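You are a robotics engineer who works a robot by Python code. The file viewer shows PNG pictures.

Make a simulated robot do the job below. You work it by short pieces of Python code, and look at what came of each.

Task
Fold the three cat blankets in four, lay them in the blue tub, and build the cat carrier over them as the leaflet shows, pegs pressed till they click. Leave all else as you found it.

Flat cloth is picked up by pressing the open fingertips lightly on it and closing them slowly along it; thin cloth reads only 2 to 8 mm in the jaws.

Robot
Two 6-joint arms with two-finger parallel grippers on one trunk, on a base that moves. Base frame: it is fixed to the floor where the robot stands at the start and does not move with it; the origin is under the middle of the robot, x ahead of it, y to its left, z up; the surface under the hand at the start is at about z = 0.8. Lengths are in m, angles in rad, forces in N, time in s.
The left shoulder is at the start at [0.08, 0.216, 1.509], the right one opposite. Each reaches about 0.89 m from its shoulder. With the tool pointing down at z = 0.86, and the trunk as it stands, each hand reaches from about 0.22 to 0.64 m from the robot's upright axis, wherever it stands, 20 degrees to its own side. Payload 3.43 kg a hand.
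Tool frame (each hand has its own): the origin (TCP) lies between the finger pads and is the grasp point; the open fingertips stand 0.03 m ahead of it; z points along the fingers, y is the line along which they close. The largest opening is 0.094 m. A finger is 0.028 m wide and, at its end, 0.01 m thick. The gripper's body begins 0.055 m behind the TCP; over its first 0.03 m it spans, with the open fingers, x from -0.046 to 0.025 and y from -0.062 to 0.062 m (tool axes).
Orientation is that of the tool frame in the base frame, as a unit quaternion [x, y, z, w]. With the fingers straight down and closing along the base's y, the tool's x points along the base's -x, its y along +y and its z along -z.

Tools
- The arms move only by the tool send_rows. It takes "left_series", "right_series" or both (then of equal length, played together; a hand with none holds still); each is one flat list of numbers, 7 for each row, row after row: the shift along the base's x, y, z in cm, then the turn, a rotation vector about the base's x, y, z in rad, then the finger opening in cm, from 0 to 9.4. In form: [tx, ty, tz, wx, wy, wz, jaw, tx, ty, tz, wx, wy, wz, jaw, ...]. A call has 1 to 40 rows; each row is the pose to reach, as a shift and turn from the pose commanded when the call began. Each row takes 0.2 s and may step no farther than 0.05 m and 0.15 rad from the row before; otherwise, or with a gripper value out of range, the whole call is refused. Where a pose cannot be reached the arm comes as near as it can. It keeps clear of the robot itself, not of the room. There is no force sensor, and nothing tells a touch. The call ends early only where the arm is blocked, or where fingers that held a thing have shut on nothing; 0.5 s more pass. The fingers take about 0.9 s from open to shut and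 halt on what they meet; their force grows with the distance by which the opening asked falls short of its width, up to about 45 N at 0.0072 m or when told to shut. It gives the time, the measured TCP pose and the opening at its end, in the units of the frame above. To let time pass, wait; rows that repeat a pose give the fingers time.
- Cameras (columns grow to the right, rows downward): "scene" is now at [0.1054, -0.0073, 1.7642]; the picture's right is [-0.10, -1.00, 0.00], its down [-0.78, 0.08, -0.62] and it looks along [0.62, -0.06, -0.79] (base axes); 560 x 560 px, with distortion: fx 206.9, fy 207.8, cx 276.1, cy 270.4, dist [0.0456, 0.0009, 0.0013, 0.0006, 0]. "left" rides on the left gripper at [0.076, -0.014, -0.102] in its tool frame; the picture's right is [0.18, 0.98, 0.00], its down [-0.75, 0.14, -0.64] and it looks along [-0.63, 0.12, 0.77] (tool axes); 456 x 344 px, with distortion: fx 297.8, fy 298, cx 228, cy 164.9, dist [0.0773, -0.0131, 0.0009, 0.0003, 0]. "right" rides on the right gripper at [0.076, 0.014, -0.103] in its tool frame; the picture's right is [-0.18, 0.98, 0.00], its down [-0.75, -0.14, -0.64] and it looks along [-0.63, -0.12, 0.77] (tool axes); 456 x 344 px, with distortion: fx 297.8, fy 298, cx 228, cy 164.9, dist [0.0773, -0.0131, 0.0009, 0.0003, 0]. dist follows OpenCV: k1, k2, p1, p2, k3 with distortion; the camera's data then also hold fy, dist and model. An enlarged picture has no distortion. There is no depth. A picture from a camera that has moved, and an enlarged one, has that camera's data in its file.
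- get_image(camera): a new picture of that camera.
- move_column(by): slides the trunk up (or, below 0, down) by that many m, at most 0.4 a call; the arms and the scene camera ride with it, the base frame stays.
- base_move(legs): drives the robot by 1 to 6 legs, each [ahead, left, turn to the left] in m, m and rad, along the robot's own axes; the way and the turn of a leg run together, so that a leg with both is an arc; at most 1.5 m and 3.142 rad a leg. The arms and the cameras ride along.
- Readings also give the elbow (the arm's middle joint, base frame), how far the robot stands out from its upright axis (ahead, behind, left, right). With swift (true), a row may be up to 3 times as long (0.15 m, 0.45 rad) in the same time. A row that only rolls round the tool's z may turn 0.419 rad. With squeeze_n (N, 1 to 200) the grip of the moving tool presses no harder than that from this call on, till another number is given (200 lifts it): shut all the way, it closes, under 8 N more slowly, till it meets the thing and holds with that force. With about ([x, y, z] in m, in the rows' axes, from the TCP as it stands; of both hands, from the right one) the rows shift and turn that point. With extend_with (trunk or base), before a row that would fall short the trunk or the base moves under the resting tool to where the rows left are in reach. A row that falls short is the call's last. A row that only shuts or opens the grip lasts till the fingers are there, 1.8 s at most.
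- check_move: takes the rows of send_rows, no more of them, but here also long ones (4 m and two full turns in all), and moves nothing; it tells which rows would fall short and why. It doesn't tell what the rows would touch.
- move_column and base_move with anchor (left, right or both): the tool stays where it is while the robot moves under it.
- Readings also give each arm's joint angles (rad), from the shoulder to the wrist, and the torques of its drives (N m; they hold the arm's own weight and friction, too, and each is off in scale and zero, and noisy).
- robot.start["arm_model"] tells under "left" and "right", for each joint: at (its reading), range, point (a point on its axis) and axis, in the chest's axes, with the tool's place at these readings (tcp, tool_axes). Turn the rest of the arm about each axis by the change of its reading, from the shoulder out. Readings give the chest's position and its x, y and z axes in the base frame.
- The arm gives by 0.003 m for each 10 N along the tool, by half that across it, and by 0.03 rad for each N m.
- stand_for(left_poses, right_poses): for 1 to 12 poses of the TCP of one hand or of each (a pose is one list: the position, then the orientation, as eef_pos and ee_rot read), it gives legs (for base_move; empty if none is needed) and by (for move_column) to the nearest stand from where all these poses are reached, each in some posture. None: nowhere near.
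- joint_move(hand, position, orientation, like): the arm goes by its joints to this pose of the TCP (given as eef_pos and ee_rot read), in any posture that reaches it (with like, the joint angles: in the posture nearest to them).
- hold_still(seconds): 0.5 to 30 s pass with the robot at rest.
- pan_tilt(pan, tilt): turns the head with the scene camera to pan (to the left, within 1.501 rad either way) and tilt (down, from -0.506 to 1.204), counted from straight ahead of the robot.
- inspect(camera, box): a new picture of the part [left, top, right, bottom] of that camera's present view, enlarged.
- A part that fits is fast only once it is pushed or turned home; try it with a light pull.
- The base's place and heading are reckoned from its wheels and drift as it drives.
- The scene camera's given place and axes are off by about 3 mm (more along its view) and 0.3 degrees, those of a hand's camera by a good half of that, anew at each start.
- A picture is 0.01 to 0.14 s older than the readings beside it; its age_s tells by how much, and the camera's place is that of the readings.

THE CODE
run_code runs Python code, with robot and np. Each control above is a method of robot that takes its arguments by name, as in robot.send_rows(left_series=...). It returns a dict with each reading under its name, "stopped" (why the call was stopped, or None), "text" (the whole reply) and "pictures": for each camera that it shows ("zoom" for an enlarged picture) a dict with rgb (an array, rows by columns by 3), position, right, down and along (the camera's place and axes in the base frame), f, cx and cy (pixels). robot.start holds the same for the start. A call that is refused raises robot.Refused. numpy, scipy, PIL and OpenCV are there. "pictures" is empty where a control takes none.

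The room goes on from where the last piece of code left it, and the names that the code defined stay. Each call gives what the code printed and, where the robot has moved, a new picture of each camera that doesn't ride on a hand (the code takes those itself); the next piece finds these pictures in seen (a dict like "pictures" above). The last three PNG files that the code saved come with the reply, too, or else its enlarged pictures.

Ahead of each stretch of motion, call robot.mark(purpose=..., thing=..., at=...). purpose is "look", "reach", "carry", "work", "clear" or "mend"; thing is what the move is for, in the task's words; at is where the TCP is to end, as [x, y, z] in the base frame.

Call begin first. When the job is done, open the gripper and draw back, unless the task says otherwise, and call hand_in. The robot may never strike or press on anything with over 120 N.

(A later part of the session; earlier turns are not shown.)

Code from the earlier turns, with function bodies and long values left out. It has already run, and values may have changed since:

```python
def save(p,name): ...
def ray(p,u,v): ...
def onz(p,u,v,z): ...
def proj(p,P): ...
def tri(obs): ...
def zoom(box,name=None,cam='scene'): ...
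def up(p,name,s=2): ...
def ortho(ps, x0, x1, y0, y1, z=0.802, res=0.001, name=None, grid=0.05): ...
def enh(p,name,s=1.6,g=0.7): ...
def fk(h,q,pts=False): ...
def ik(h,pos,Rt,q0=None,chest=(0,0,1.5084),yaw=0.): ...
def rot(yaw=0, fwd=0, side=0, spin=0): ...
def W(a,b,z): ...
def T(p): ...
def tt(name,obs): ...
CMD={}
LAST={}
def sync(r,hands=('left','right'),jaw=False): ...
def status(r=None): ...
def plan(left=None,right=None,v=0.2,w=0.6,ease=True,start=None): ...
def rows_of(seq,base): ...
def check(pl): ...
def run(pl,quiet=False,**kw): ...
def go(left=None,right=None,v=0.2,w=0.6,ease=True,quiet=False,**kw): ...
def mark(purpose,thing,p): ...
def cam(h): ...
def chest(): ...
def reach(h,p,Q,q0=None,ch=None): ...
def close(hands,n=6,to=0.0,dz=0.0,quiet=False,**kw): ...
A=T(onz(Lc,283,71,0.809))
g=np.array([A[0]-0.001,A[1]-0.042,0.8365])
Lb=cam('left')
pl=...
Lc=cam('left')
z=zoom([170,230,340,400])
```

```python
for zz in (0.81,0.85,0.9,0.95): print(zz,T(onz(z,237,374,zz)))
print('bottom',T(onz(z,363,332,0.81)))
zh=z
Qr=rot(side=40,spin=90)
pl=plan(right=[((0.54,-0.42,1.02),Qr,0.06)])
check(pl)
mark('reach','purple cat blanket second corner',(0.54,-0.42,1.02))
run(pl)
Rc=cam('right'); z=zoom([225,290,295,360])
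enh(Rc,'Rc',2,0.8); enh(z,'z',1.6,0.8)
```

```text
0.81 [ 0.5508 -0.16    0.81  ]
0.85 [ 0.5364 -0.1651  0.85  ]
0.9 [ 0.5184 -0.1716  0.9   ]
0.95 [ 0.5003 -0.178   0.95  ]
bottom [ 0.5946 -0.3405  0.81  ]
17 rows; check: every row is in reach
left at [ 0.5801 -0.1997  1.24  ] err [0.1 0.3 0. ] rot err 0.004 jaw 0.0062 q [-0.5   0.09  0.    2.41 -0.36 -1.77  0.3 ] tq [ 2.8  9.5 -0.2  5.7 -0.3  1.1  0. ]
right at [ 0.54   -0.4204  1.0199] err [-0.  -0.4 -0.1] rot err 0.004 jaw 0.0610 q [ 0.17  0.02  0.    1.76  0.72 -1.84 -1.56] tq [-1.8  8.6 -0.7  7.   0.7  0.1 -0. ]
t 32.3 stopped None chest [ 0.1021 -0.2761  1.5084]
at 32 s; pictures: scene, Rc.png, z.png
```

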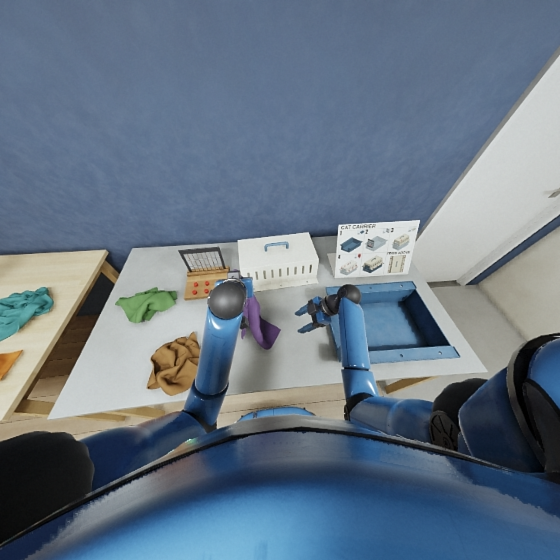

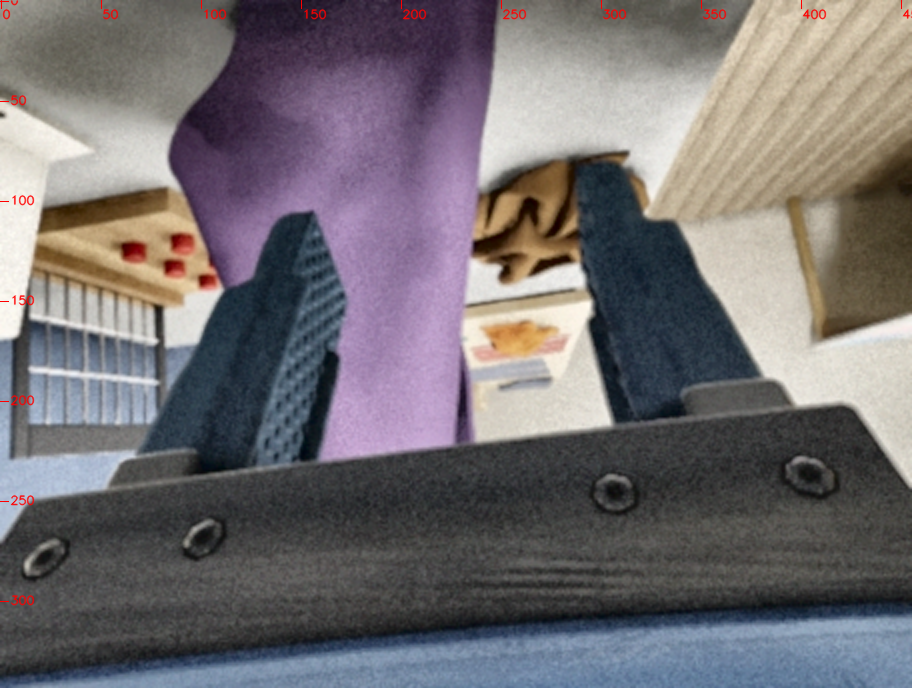

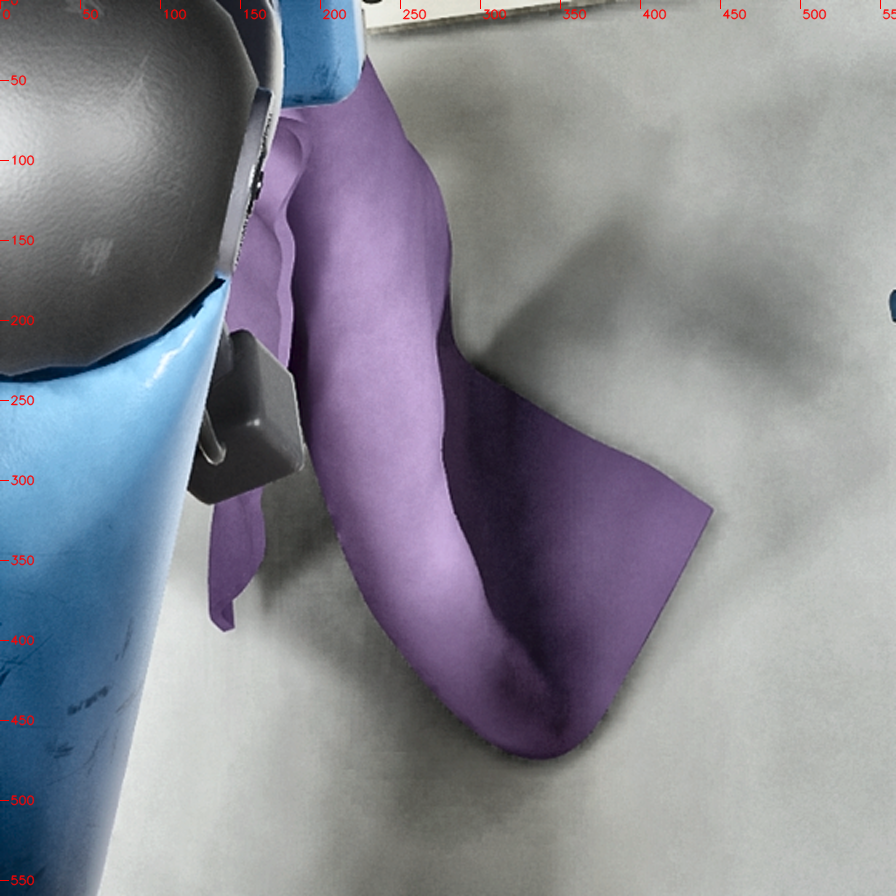

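```python
for sp in (90,-90):
  for fw,sd in ((0,-45),(0,-60),(30,-45),(45,-30),(50,-45),(60,-20),(60,0)):
    for p in ((0.60,-0.2,1.32),(0.68,-0.2,1.32)):
        q,e=reach('left',p,rot(fwd=fw,side=sd,spin=sp)); print(sp,fw,sd,p,np.round(q,2),'%.3f'%e)
z=zoom([225,290,295,360]); enh(z,'z',1.6,0.8)
```

```text
90 0 -45 (0.6, -0.2, 1.32) [ 0.03  0.43  0.    2.08  1.09 -2.01  2.35] 0.042
90 0 -45 (0.68, -0.2, 1.32) [ 0.02  0.63  0.    1.75  1.01 -2.01  2.22] 0.026
90 0 -60 (0.6, -0.2, 1.32) [ 0.09  0.44  0.    2.01  1.28 -2.01  2.37] 0.003
90 0 -60 (0.68, -0.2, 1.32) [ 0.07  0.62  0.    1.69  1.21 -1.97  2.22] 0.000
90 30 -45 (0.6, -0.2, 1.32) [-0.05  0.31  0.    2.38  0.67 -1.9   2.33] 0.000
90 30 -45 (0.68, -0.2, 1.32) [-0.04  0.45  0.    2.11  0.66 -1.8   2.24] 0.000
90 45 -30 (0.6, -0.2, 1.32) [-0.24  0.25  0.    2.5   0.18 -1.84  2.17] 0.000
90 45 -30 (0.68, -0.2, 1.32) [-0.19  0.39  0.    2.24  0.22 -1.73  2.12] 0.000
90 50 -45 (0.6, -0.2, 1.32) [-0.18  0.12  0.    2.52  0.32 -1.57  2.32] 0.000
90 50 -45 (0.68, -0.2, 1.32) [-0.14  0.28  0.    2.27  0.36 -1.49  2.27] 0.000
90 60 -20 (0.6, -0.2, 1.32) [-0.41  0.12  0.    2.53 -0.19 -1.58  2.07] 0.000
90 60 -20 (0.68, -0.2, 1.32) [-0.32  0.27  0.    2.29 -0.11 -1.49  2.03] 0.000
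90 60 0 (0.6, -0.2, 1.32) [-0.53  0.17  0.    2.49 -0.45 -1.67  1.81] 0.000
90 60 0 (0.68, -0.2, 1.32) [-0.41  0.31  0.    2.26 -0.35 -1.56  1.79] 0.000
-90 0 -45 (0.6, -0.2, 1.32) [ 0.03  0.43  0.    2.08  1.09 -2.01 -0.8 ] 0.042
-90 0 -45 (0.68, -0.2, 1.32) [ 0.02  0.63  0.    1.75  1.01 -2.01 -0.92] 0.026
-90 0 -60 (0.6, -0.2, 1.32) [ 0.09  0.44  0.    2.01  1.28 -2.01 -0.78] 0.003
-90 0 -60 (0.68, -0.2, 1.32) [ 0.07  0.62  0.    1.69  1.21 -1.97 -0.92] 0.000
-90 30 -45 (0.6, -0.2, 1.32) [-0.05  0.31  0.    2.38  0.67 -1.9  -0.81] 0.000
-90 30 -45 (0.68, -0.2, 1.32) [-0.04  0.45  0.    2.11  0.66 -1.8  -0.9 ] 0.000
-90 45 -30 (0.6, -0.2, 1.32) [-0.24  0.25  0.    2.5   0.18 -1.84 -0.97] 0.000
-90 45 -30 (0.68, -0.2, 1.32) [-0.19  0.39  0.    2.24  0.22 -1.73 -1.02] 0.000
-90 50 -45 (0.6, -0.2, 1.32) [-0.18  0.12  0.    2.52  0.32 -1.57 -0.82] 0.000
-90 50 -45 (0.68, -0.2, 1.32) [-0.14  0.28  0.    2.27  0.36 -1.49 -0.87] 0.000
-90 60 -20 (0.6, -0.2, 1.32) [-0.41  0.12  0.    2.53 -0.19 -1.58 -1.07] 0.000
-90 60 -20 (0.68, -0.2, 1.32) [-0.32  0.27  0.    2.29 -0.11 -1.49 -1.11] 0.000
-90 60 0 (0.6, -0.2, 1.32) [-0.53  0.17  0.    2.49 -0.45 -1.67 -1.34] 0.000
-90 60 0 (0.68, -0.2, 1.32) [-0.41  0.31  0.    2.26 -0.35 -1.56 -1.35] 0.000
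at 32 s; pictures: z.png
```

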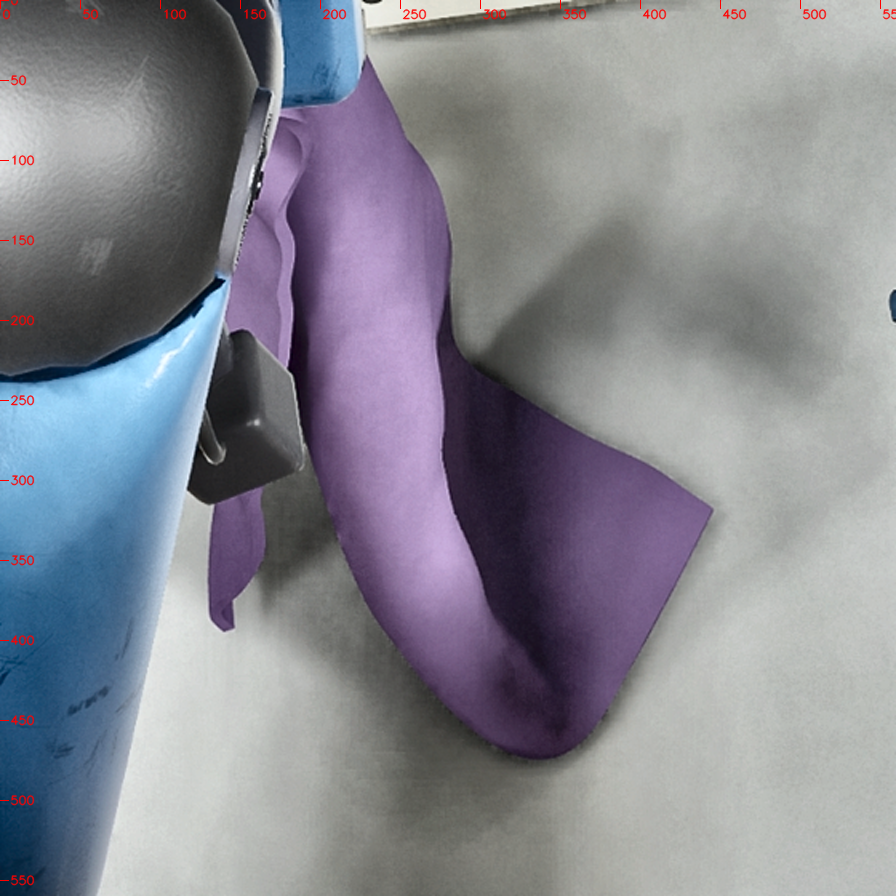

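```python
Ql=rot(fwd=12,side=-55,spin=90)
pl=plan(left=[((0.60,-0.20,1.33),Ql,0.0)],w=0.55)
check(pl)
mark('work','purple cat blanket',(0.60,-0.20,1.33))
run(pl)
Rc=cam('right'); z=zoom([190,240,320,370])
enh(Rc,'Rc',2,0.8); enh(z,'z',1.8,0.8)
```

```text
23 rows; check: left hand would fall short: row 5, 6, 7, 8, 9, 10, 11, 12, 13, 14, 15, 16, 17, 18, 19, 20, 21, 22, 23 (row 5: joint 5 at its end (1 is at the shoulder); short by 0.004 m and 0.052 rad; another posture of the arm reaches the last pose; with extend_with the robot looks for a place from which the rows are in reach)
left at [ 0.5846 -0.2001  1.2528] err [-15.4  -0.1 -77.2] rot err 1.852 jaw 0.0062 q [-0.41  0.24  0.    2.38 -0.18 -2.02  0.57] tq [ 2.7 11.6  0.   4.7 -0.2  0.9  0. ]
right at [ 0.54   -0.4195  1.0204] err [0.  0.5 0.4] rot err 0.004 jaw 0.0610 q [ 0.17  0.02  0.    1.76  0.72 -1.84 -1.56] tq [-1.   8.8 -0.8  6.8  0.8 -0.  -0.1]
t 33.8 stopped None chest [ 0.1019 -0.276   1.5084]
at 34 s; pictures: scene, Rc.png, z.png
```

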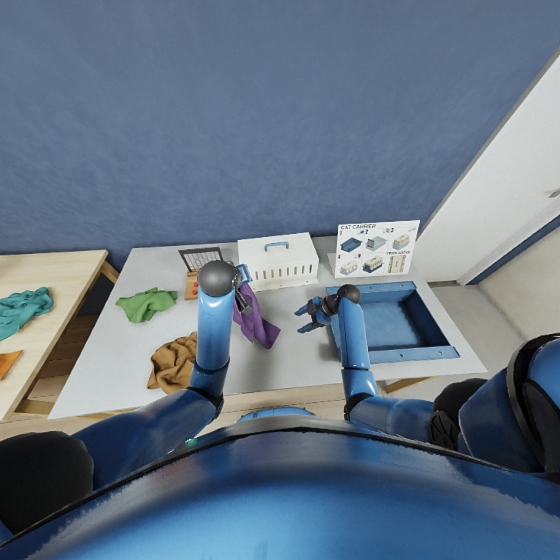

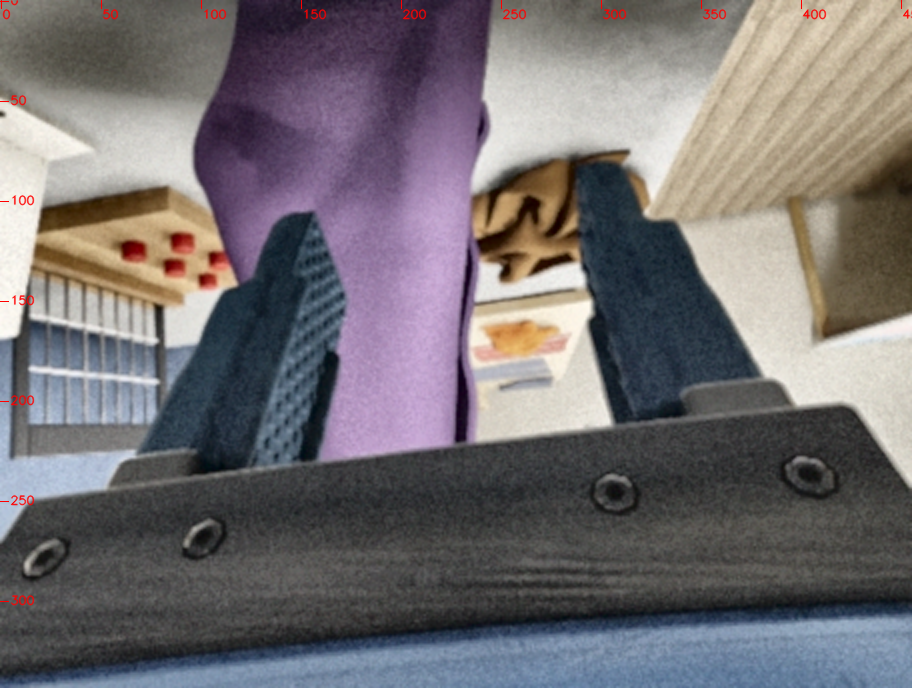

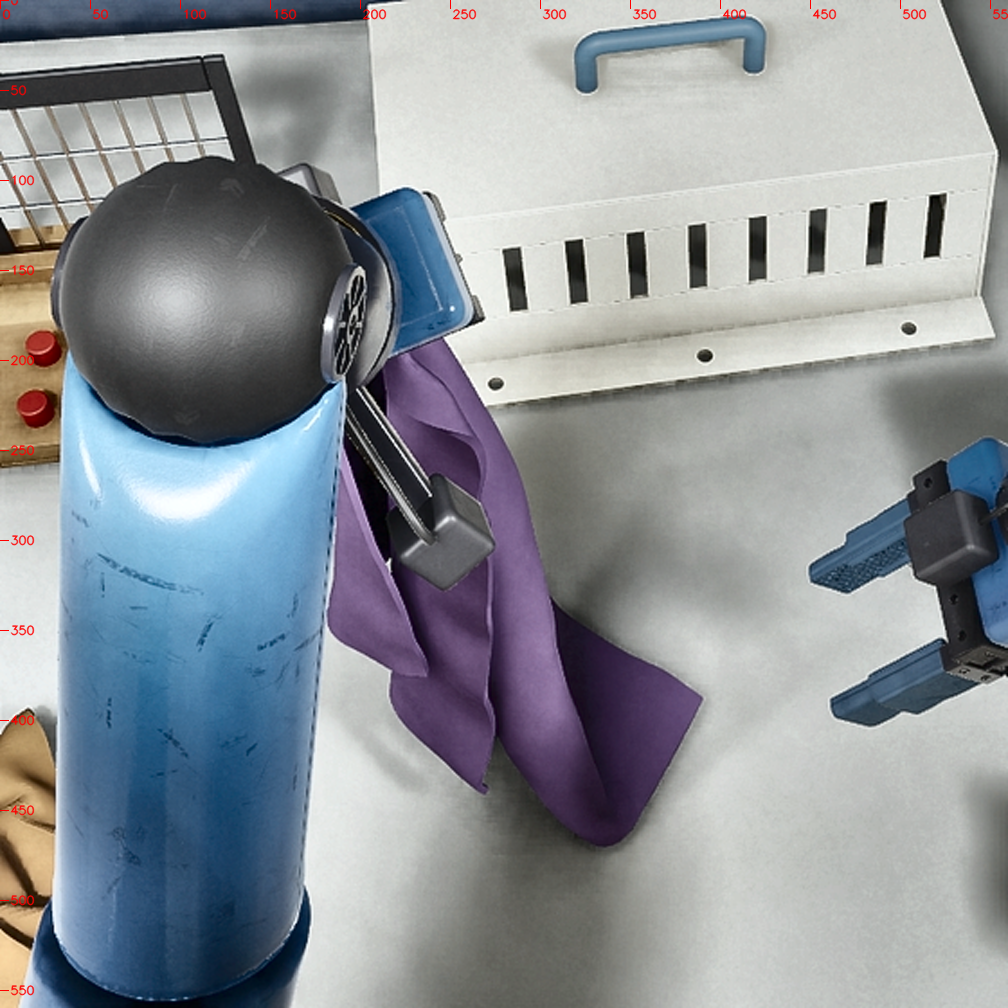

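```python
print(LAST['r']['text'][-400:])
sync(LAST['r'],['left'])
def run(pl,quiet=False,force=False,**kw):
    N=len(next(iter(pl.values())))
    if not force:
        idx=np.unique(np.linspace(0,N-1,min(N,40)).round().astype(int))
        c=robot.check_move(**{h+'_series':rows_of([s[i] for i in idx],CMD[h]) for h,s in pl.items()})
        if 'every row is in reach' not in c['text']:
            raise RuntimeError('NOT RUN (%d rows): '%N+c['text'])
    for i in range(0,N,40):
        r=robot.send_rows(**{h+'_series':rows_of(s[i:i+40],CMD[h]) for h,s in pl.items()},**kw)
        LAST['r']=r
        for h,s in pl.items(): CMD[h]=list(s[i:i+40][-1])
        far=[h for h in pl if np.linalg.norm(T(r[h+'_eef_pos'])-CMD[h][0])>0.025]
        if r['stopped'] or far:
            print('STOPPED',r['text'][-350:]); status(r); sync(r,list(pl)); raise RuntimeError('stopped')
    if not quiet: status(r)
    return r
Ql=rot(fwd=30,side=-50,spin=90)
pl=plan(left=[((0.60,-0.20,1.29),rot(fwd=48,side=-30,spin=50),0.0),((0.61,-0.20,1.33),Ql,0.0)],w=0.55)
mark('work','purple cat blanket',(0.61,-0.20,1.33))
run(pl)
Rc=cam('right'); z=zoom([190,240,320,370])
enh(Rc,'Rc',2,0.8); enh(z,'z',1.8,0.8)
```

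```text
8, -0.05, -0.06]
right_elbow: [0.156, -0.525, 1.147]
left joints allow a turn about the tool's z of: [3.491, -2.443]
trunk travel left (down, up): [-0.84, 0.0]
robot x, y, heading: [0.0642, -0.2873, -0.134]
stands out: [0.51, 0.4, 0.37, 0.37]
chest position: [0.0633, -0.2873, 1.5084]
chest axes: [[0.9909, -0.1348, -0.0002], [0.1348, 0.9909, 0.0], [0.0002, 0.0, 1.0]]
head pan, tilt: [-0.096, 0.904]
left at [ 0.6095 -0.1994  1.3298] err [-0.5  0.6 -0.2] rot err 0.007 jaw 0.0059 q [-0.01  0.32  0.    2.36  0.75 -1.84  2.37] tq [ 2.6 13.4  0.1  4.7  0.3  1.1  0.1]
right at [ 0.54   -0.4195  1.0204] err [0.  0.5 0.4] rot err 0.004 jaw 0.0610 q [ 0.17  0.02  0.    1.76  0.72 -1.84 -1.56] tq [-1.   8.2 -0.5  7.3  0.7  0.  -0. ]
t 39.1 stopped None chest [ 0.1019 -0.276   1.5084]
at 40 s; pictures: scene, Rc.png, z.png
```

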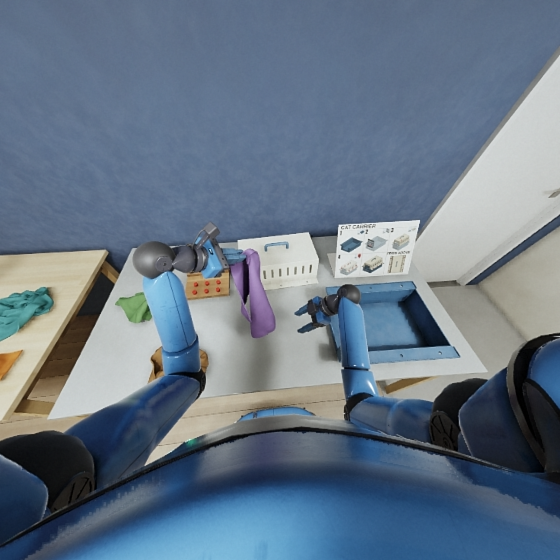

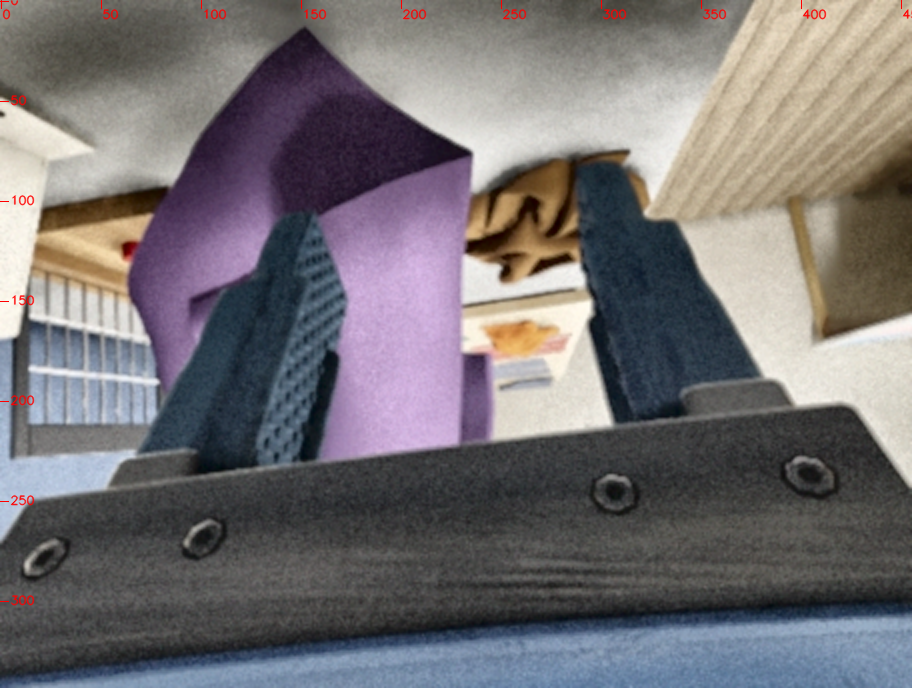

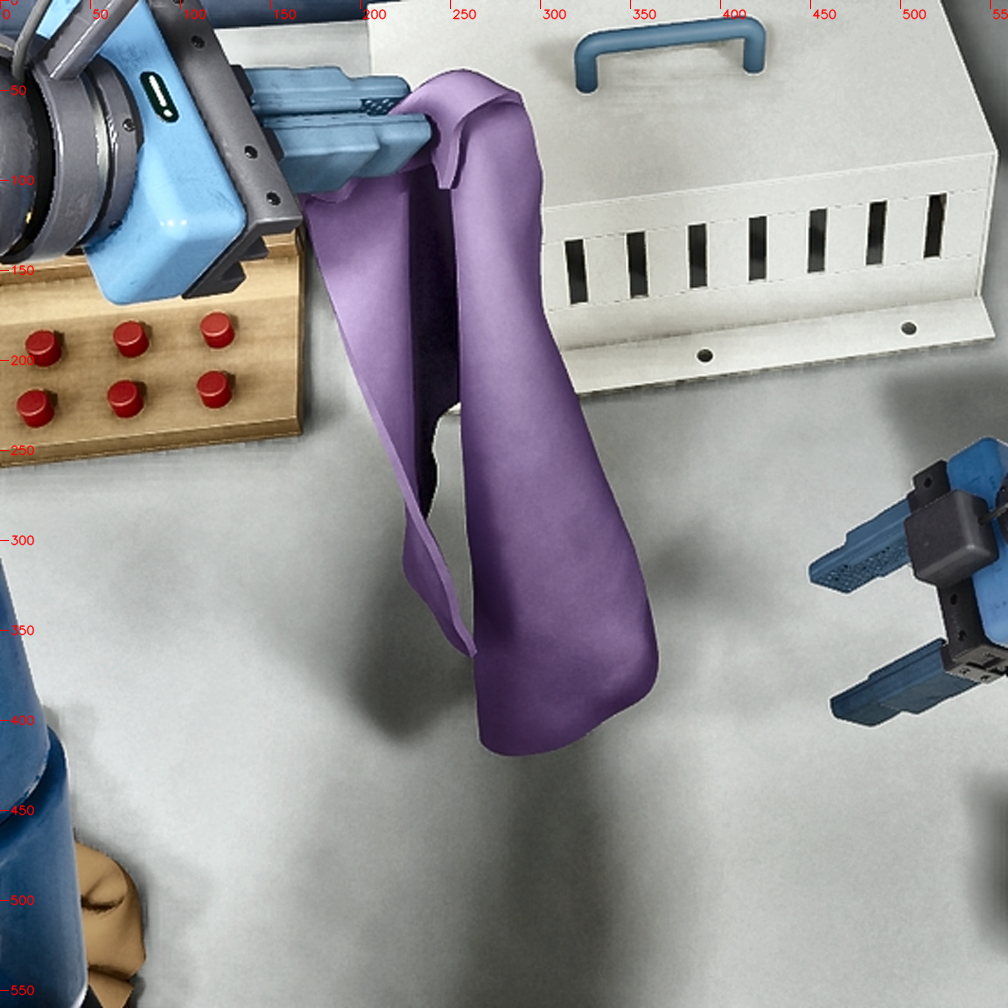

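```python
Rc=cam('right'); zr=zoom([40,0,290,230],cam='right'); z=zoom([222,262,302,342])
enh(Rc,'Rc',2,0.8); enh(zr,'zr',2,0.8); enh(z,'z',1.8,0.7)
```

```text
at 43 s; pictures: Rc.png, zr.png, z.png
```

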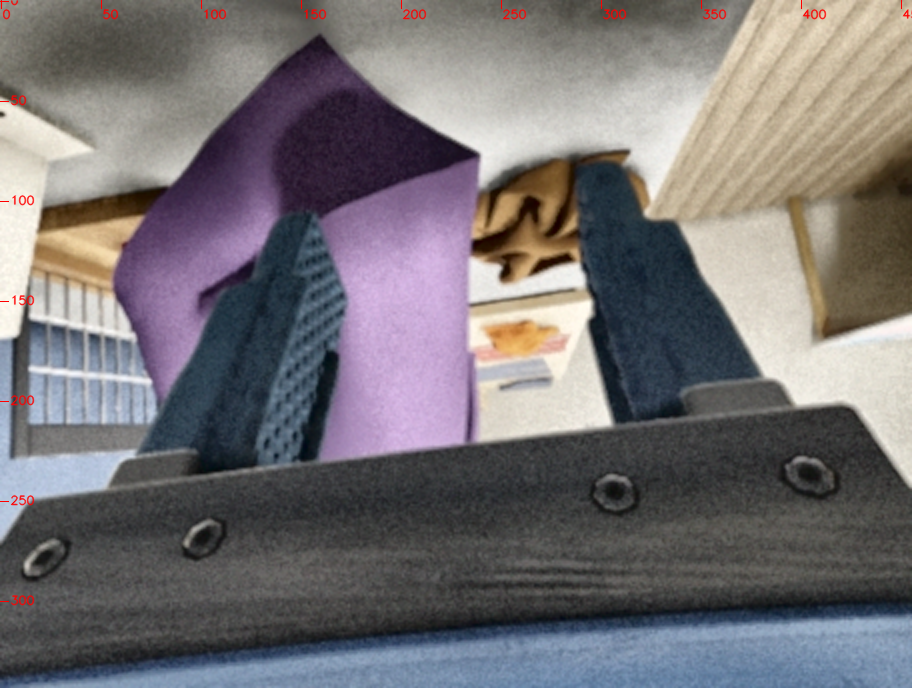

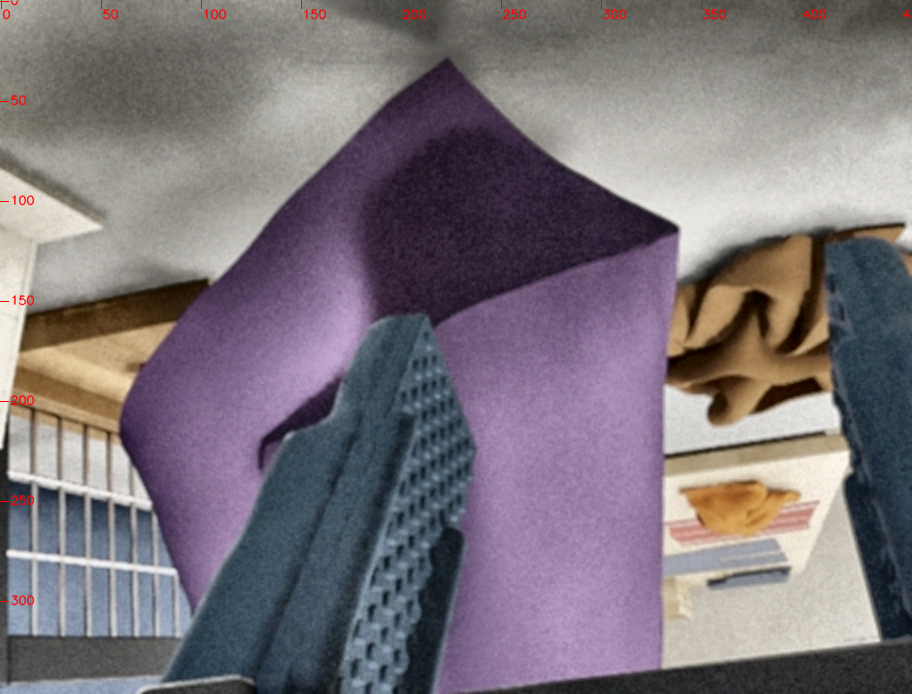

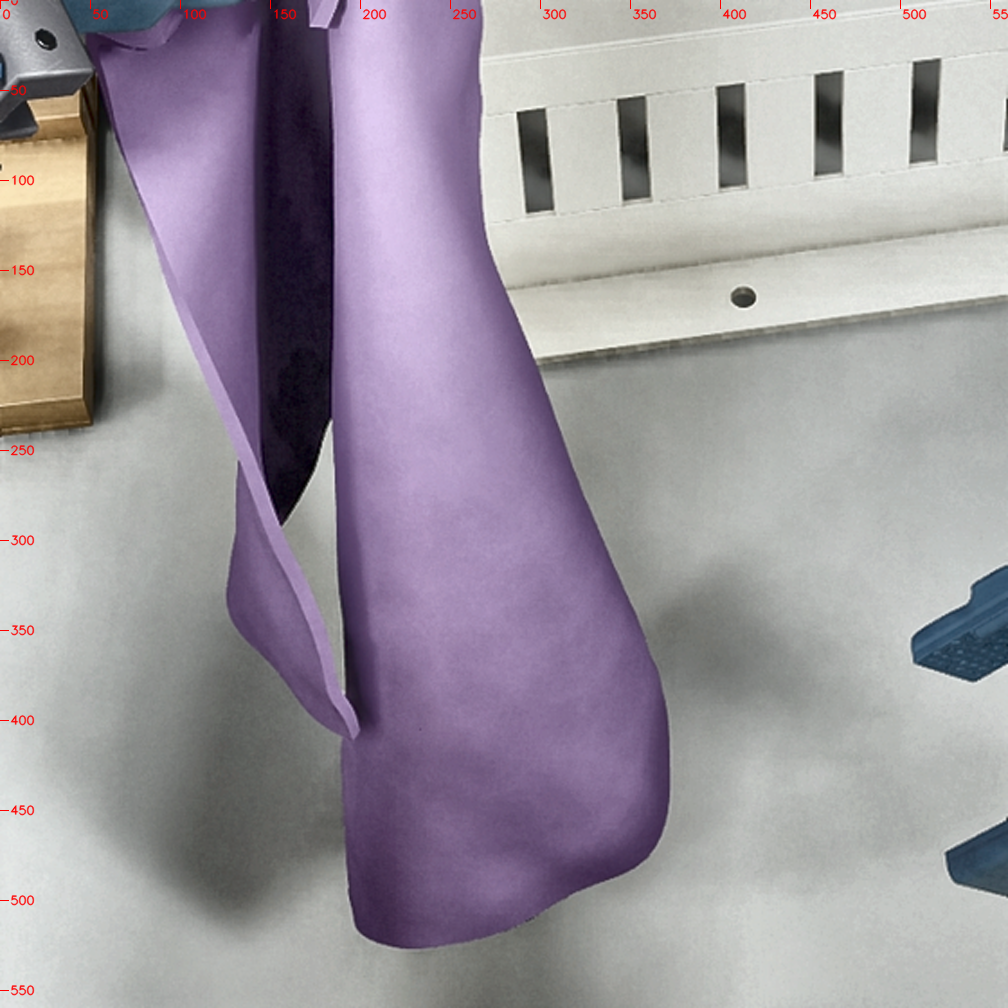

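```python
def dens(pts,n=30):
    pts=np.array(pts,float); return np.concatenate([np.linspace(a,b,n) for a,b in zip(pts[:-1],pts[1:])])
def match(p1,uv,p2,curve):
    best=None
    for c in dens(curve):
        X,e=tri([(p1,*uv),(p2,*c)])
        if best is None or e[0]<best[1]: best=(T(X),e[0],c)
    return best
tip=CMD['left'][0]+0.03*CMD['left'][1][:,2]; print('tip',tip)
cur=[(197,515),(230,526),(300,510),(355,480),(370,445),(370,390),(350,330),(320,260),(270,130)]
for uv in [(338,114),(290,130),(250,147),(215,165),(170,190),(130,222),(131,234)]:
    b=match(zr,uv,z,cur); print(uv,b,np.linalg.norm(b[0]-tip))
X=T(tt('other',[(z,197,410),(Rc,236,176)])); print(np.linalg.norm(X-tip))
print('bottom',T(onz(zr,223,29,0.81)),T(onz(zr,223,29,0.83)))
```

```text
tip [ 0.625  -0.2199  1.3133]
(338, 114) (array([ 0.5407, -0.2204,  0.8895]), 0.0, array([225.4483, 524.4828])) 0.4321301133541124
(290, 130) (array([ 0.5637, -0.3116,  0.9387]), 0.0002, array([370.    , 443.1034])) 0.3905444725509898
(250, 147) (array([ 0.5869, -0.3138,  0.9455]), 0.0002, array([370.    , 401.3793])) 0.3814889884640711
(215, 165) (array([ 0.6086, -0.3107,  0.951 ]), 0.0001, array([361.7241, 365.1724])) 0.3738521050173361
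(170, 190) (array([ 0.6398, -0.3023,  0.9579]), 0.0001, array([343.7931, 315.5172])) 0.3651154643103674
(130, 222) (array([ 0.6721, -0.2907,  0.9695]), 0.0, array([321.0345, 262.4138])) 0.3541473793114254
(131, 234) (array([ 0.6728, -0.2893,  0.9767]), 0.0001, array([318.2759, 255.5172])) 0.3469387856838071
other T [ 0.5616 -0.2146  1.0031] [0.0024, 0.0024]
0.316625471740103
bottom [ 0.6194 -0.2355  0.81  ] [ 0.6116 -0.2613  0.83  ]
at 43 s; pictures: none, as the robot has not moved
```

```python
def pathok(pl,verbose=True):
    for h,s in pl.items():
        q=LAST['r'][h+'_joint angles']; worst=0; qs=[]
        for p,Q,j in s:
            q,e=reach(h,p,Q,q); worst=max(worst,e); qs.append(q)
        qs=np.array(qs)
        if verbose: print(h,len(s),'worst %.4f'%worst,'end',np.round(qs[-1],2),'min',np.round(qs.min(0),2),'max',np.round(qs.max(0),2))
for fw,sd,sp,p in ((5,-62,55,(0.60,-0.2,1.31)),(0,-65,45,(0.60,-0.2,1.31)),(0,-60,45,(0.62,-0.2,1.30)),(-10,-70,55,(0.62,-0.2,1.30))):
    pathok(plan(left=[(p,rot(fwd=fw,side=sd,spin=sp),0)]))
for yw in (90,110,130,150):
    for fw in (45,65,80):
        q,e=reach('right',(0.58,-0.32,0.97),rot(yaw=yw,fwd=fw)); print(yw,fw,np.round(q,2),'%.3f'%e)
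```

```text
left 9 worst 0.0000 end [ 0.1   0.38  0.    2.06  1.24 -1.94  1.72] min [-0.01  0.32  0.    2.06  0.77 -1.94  1.72] max [ 0.1   0.38  0.    2.34  1.24 -1.83  2.35]
left 10 worst 0.0000 end [ 0.11  0.41  0.    1.98  1.33 -1.96  1.53] min [-0.01  0.32  0.    1.98  0.77 -1.96  1.53] max [ 0.11  0.41  0.    2.34  1.33 -1.82  2.34]
left 10 worst 0.0000 end [ 0.08  0.46  0.    1.92  1.24 -1.99  1.49] min [-0.01  0.32  0.    1.92  0.77 -1.99  1.49] max [ 0.09  0.46  0.    2.34  1.24 -1.83  2.34]
left 10 worst 0.0000 end [ 0.1   0.49  0.    1.74  1.46 -2.    1.6 ] min [-0.    0.32  0.    1.74  0.78 -2.    1.6 ] max [ 0.11  0.49  0.    2.34  1.46 -1.82  2.34]
90 45 [-0.06  0.12  0.    1.44  0.78 -1.52 -1.53] 0.000
90 65 [ 0.04  0.16  0.    1.21  1.14 -1.52 -1.77] 0.000
90 80 [ 0.08  0.24  0.    0.92  1.38 -1.57 -1.99] 0.000
110 45 [-0.08  0.28  0.    1.24  0.76 -1.72 -1.8 ] 0.000
110 65 [ 0.01  0.38  0.    0.89  1.04 -1.75 -2.  ] 0.000
110 80 [ 0.04  0.65  0.    0.22  1.18 -1.74 -2.35] 0.002
130 45 [-0.12  0.43  0.    1.    0.67 -1.86 -2.09] 0.000
130 65 [-0.05  0.75  0.    0.22  0.84 -1.77 -2.4 ] 0.003
130 80 [-0.02  0.71  0.    0.22  0.97 -1.86 -2.4 ] 0.032
150 45 [-0.19  0.6   0.    0.72  0.51 -1.92 -2.4 ] 0.000
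150 65 [-0.13  0.8   0.    0.22  0.64 -1.87 -2.54] 0.028
150 80 [-0.1   0.77  0.    0.22  0.76 -1.97 -2.51] 0.060
at 43 s; pictures: none, as the robot has not moved
```

```python
Ql=rot(fwd=0,side=-65,spin=45)
mark('reach','purple cat blanket second corner',(0.62,-0.43,1.02))
go(left=[((0.585,-0.20,1.305),Ql,0)],right=[((0.61,-0.44,1.02),rot(yaw=105,fwd=50),0.07)],w=0.45)
robot.hold_still(seconds=1.0)
Rc=cam('right'); z=zoom([205,245,315,355])
enh(Rc,'Rc',2,0.8); enh(z,'z',1.8,0.7)
```

```text
left at [ 0.5847 -0.2003  1.3044] err [-0.3 -0.3 -0.6] rot err 0.007 jaw 0.0059 q [ 0.11  0.36  0.    2.04  1.34 -1.96  1.54] tq [ 2.3 14.6  0.1  5.2  0.7  0.9  0. ]
right at [ 0.6102 -0.4402  1.0206] err [ 0.2 -0.2  0.6] rot err 0.002 jaw 0.0680 q [ 0.21  0.35  0.    1.24  0.82 -1.94 -1.87] tq [-1.  12.9 -1.1  7.1  0.7 -0.4 -0. ]
t 46.5 stopped None chest [ 0.1023 -0.276   1.5084]
at 48 s; pictures: scene, Rc.png, z.png
```

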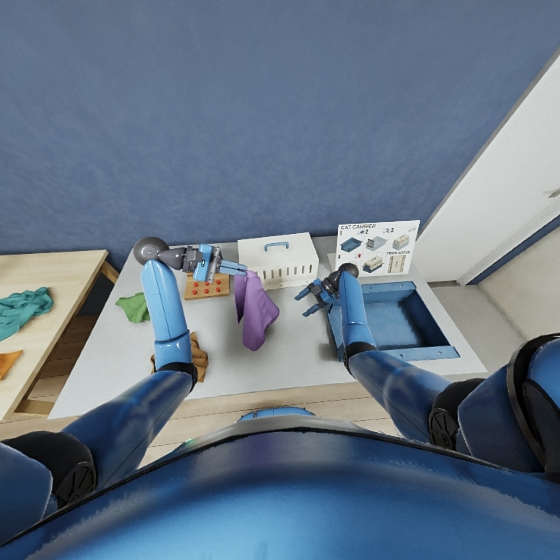

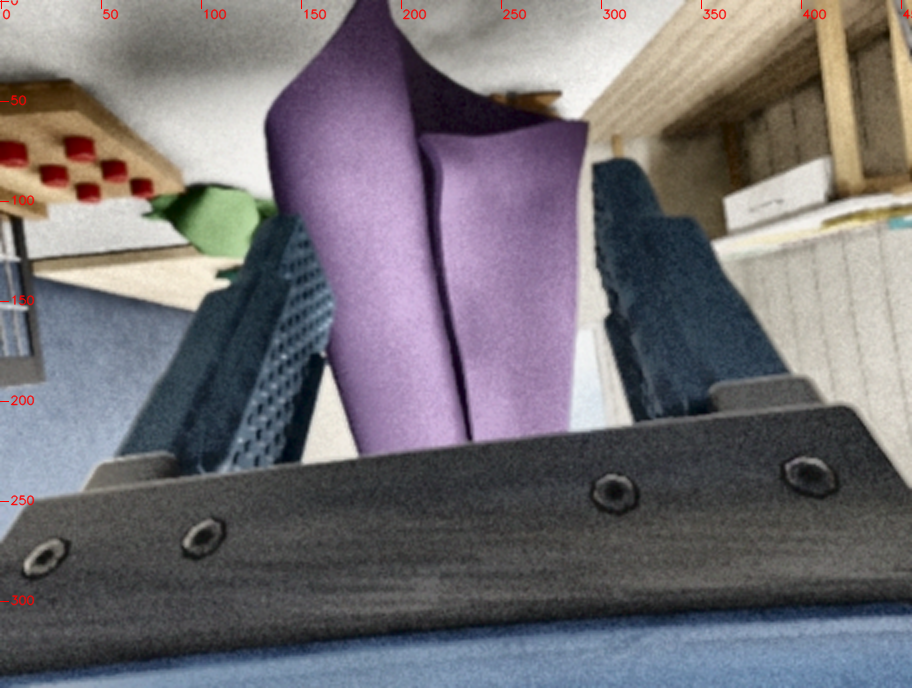

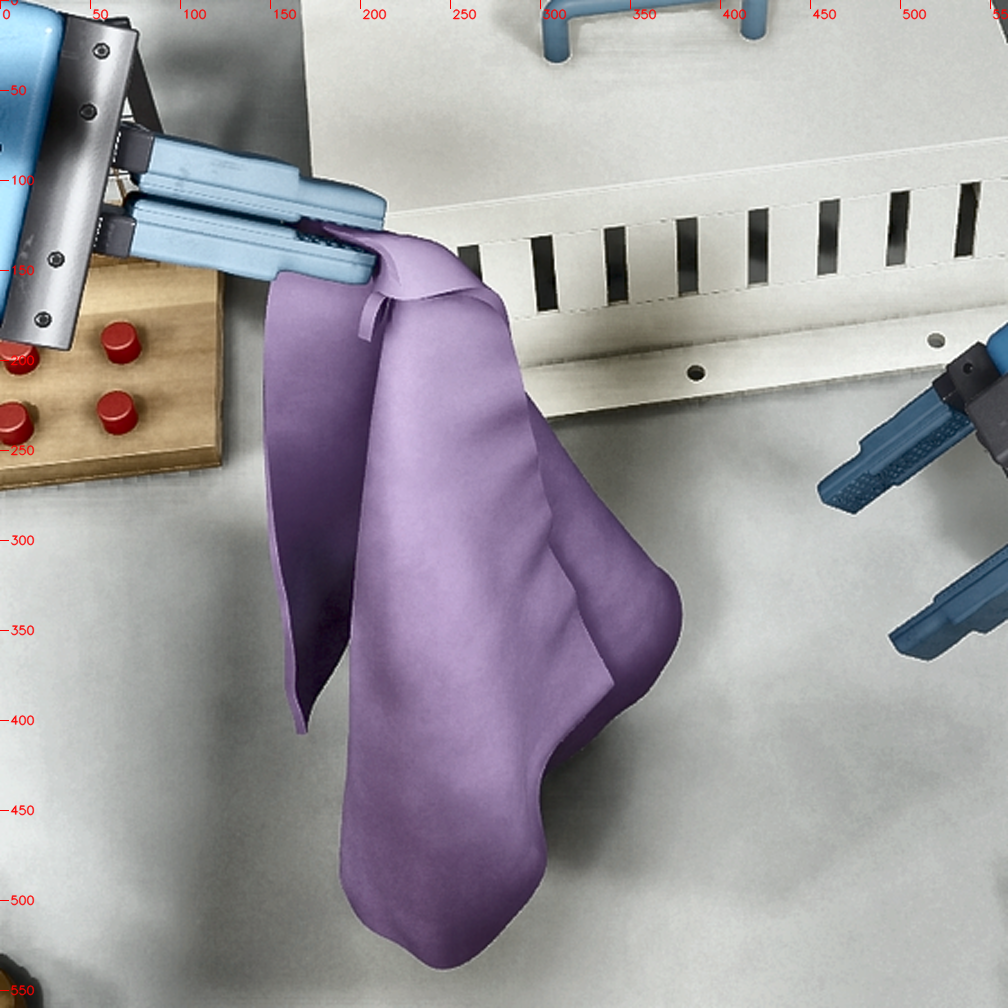

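```python
Rc=cam('right'); zr=zoom([150,20,310,140],cam='right'); z=zoom([230,285,300,355])
enh(zr,'zr',2,0.8); enh(z,'z',1.8,0.7)
```

```text
at 51 s; pictures: zr.png, z.png
```

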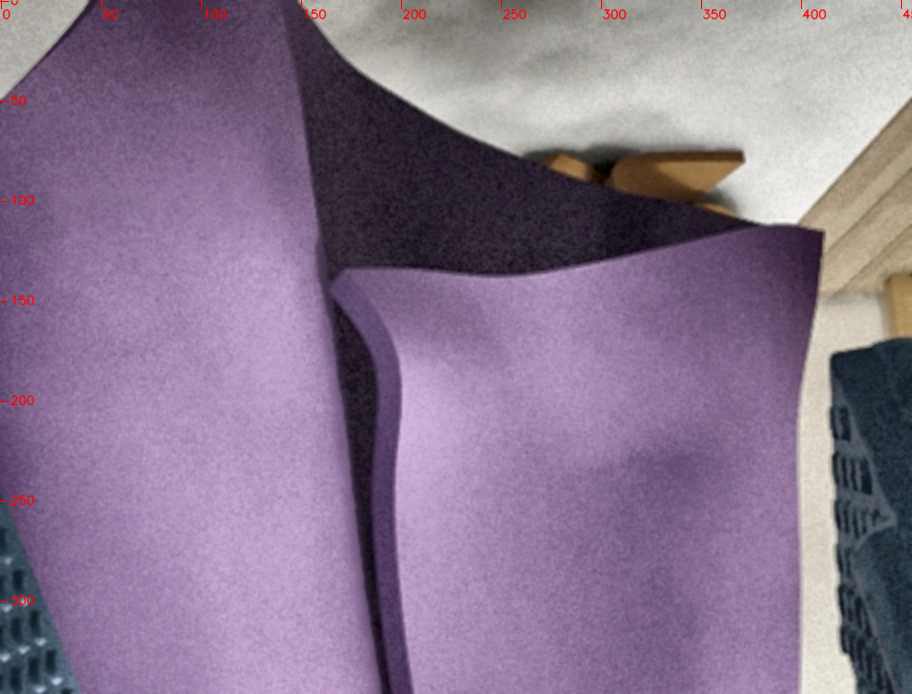

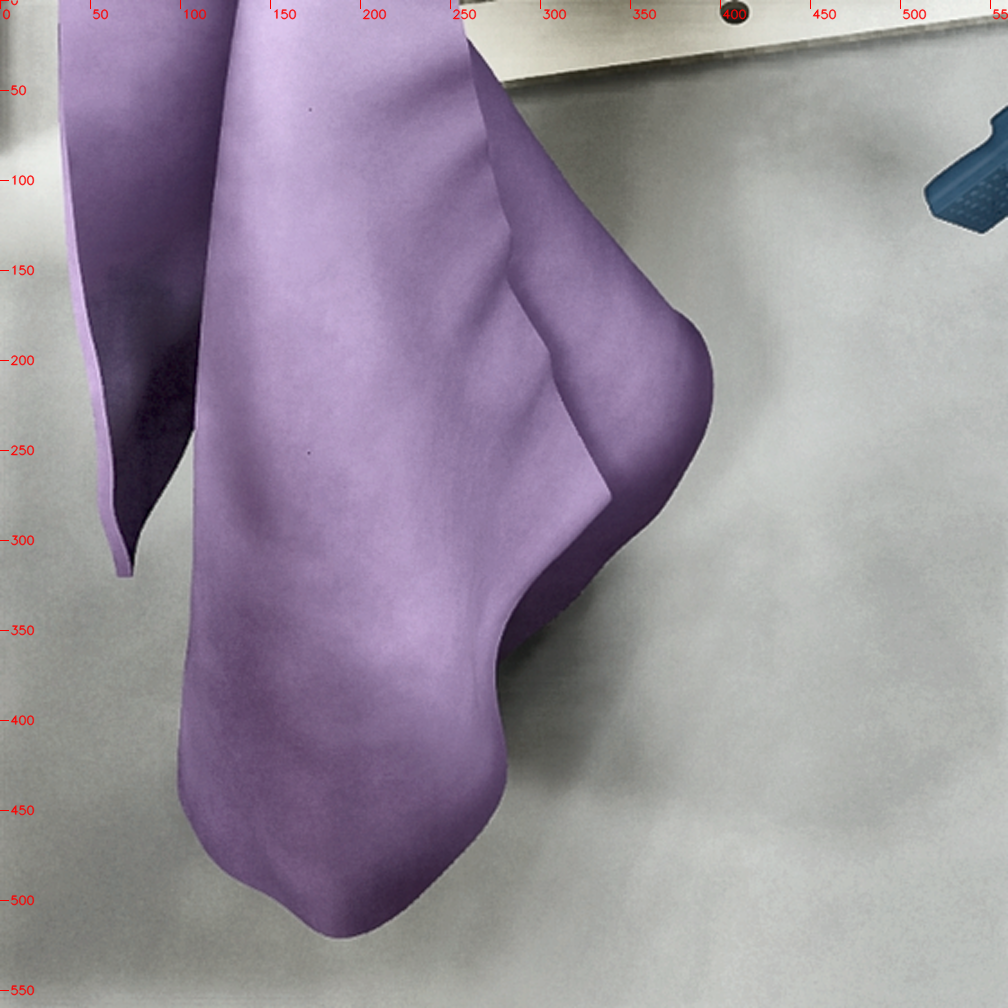

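```python
tip=CMD['left'][0]+0.03*CMD['left'][1][:,2]
C=T(tt('corner',[(z,339,275),(zr,171,134)])); print(np.linalg.norm(C-tip))
low=[(339,275),(290,325),(276,360),(277,395),(281,425),(270,455),(225,500),(190,520)]
for uv in [(210,134),(250,138),(300,131),(350,118),(400,113)]: print('low',uv,match(zr,uv,z,low))
ver=[(339,275),(305,215),(305,198),(281,155),(283,128),(272,90),(260,30)]
for uv in [(190,160),(200,200),(197,250),(200,300),(205,340)]: print('ver',uv,match(zr,uv,z,ver))
# central cone: silhouettes
print('cone sil in hand cam'); 
for uv in [(160,130),(0,130)]:
    o,d=ray(zr,*uv); print(T(o),T(d))
for uv in [(395,215),(330,110),(70,320)]:
    print(uv,[T(onz(z,*uv,zz)) for zz in (0.9,0.95,1.0)])
```

```text
corner T [ 0.5947 -0.3033  0.9356] [0.001, 0.001]
0.36485394684743006
low (210, 134) (array([ 0.5807, -0.288 ,  0.9321]), 0.0001, array([311.9655, 302.5862]))
low (250, 138) (array([ 0.564 , -0.2725,  0.9295]), 0.0001, array([285.1724, 337.069 ]))
low (300, 131) (array([ 0.5439, -0.2666,  0.9266]), 0.0, array([276.4828, 376.8966]))
low (350, 118) (array([ 0.5247, -0.267 ,  0.9238]), 0.0001, array([279.6207, 414.6552]))
low (400, 113) (array([ 0.4991, -0.2524,  0.9185]), 0.0, array([254.4828, 470.5172]))
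ver (190, 160) (array([ 0.5907, -0.3028,  0.9447]), 0.0001, array([337.8276, 272.931 ]))
ver (200, 200) (array([ 0.5888, -0.3009,  0.9569]), 0.0003, array([334.3103, 266.7241]))
ver (197, 250) (array([ 0.5915, -0.2965,  0.9717]), 0.0002, array([324.931 , 250.1724]))
ver (200, 300) (array([ 0.5923, -0.2927,  0.9872]), 0.0002, array([316.7241, 235.6897]))
ver (205, 340) (array([ 0.5921, -0.29  ,  1.    ]), 0.0003, array([310.8621, 225.3448]))
cone sil in hand cam
[ 0.6297 -0.5673  1.028 ] [-0.1094  0.937  -0.3316]
[ 0.6297 -0.5673  1.028 ] [ 0.0628  0.9357 -0.3471]
(395, 215) [array([ 0.644 , -0.3395,  0.9   ]), array([ 0.6188, -0.3363,  0.95  ]), array([ 0.5935, -0.333 ,  1.    ])]
(330, 110) [array([ 0.7167, -0.3079,  0.9   ]), array([ 0.6872, -0.3065,  0.95  ]), array([ 0.6577, -0.305 ,  1.    ])]
(70, 320) [array([ 0.5976, -0.1549,  0.9   ]), array([ 0.575 , -0.1623,  0.95  ]), array([ 0.5524, -0.1697,  1.    ])]
at 51 s; pictures: none, as the robot has not moved
```

```python
Qr=rot(yaw=108,fwd=65); d=Qr[:,2]
tipc=np.array([0.561,-0.273,0.951]); G=tipc-0.03*d
mark('reach','purple cat blanket second corner',G)
go(right=[(G-0.055*d,Qr,0.05)],v=0.12)
Rc=cam('right'); z=zoom([230,285,300,355])
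enh(Rc,'Rc',2,0.8); enh(z,'z',1.8,0.7)
```

```text
left at [ 0.5846 -0.2003  1.3046] err [-0.4 -0.3 -0.4] rot err 0.007 jaw 0.0059 q [ 0.11  0.36  0.    2.04  1.34 -1.96  1.55] tq [ 3.  15.1 -0.2  5.   0.8  1.   0.1]
right at [ 0.5848 -0.3464  0.9877] err [-0.  -0.1  0.8] rot err 0.004 jaw 0.0510 q [ 0.07  0.35  0.    1.    1.04 -1.81 -1.94] tq [-0.6 12.6 -0.4  6.2  0.9 -0.5 -0. ]
t 53.0 stopped None chest [ 0.102  -0.2761  1.5084]
at 53 s; pictures: scene, Rc.png, z.png
```

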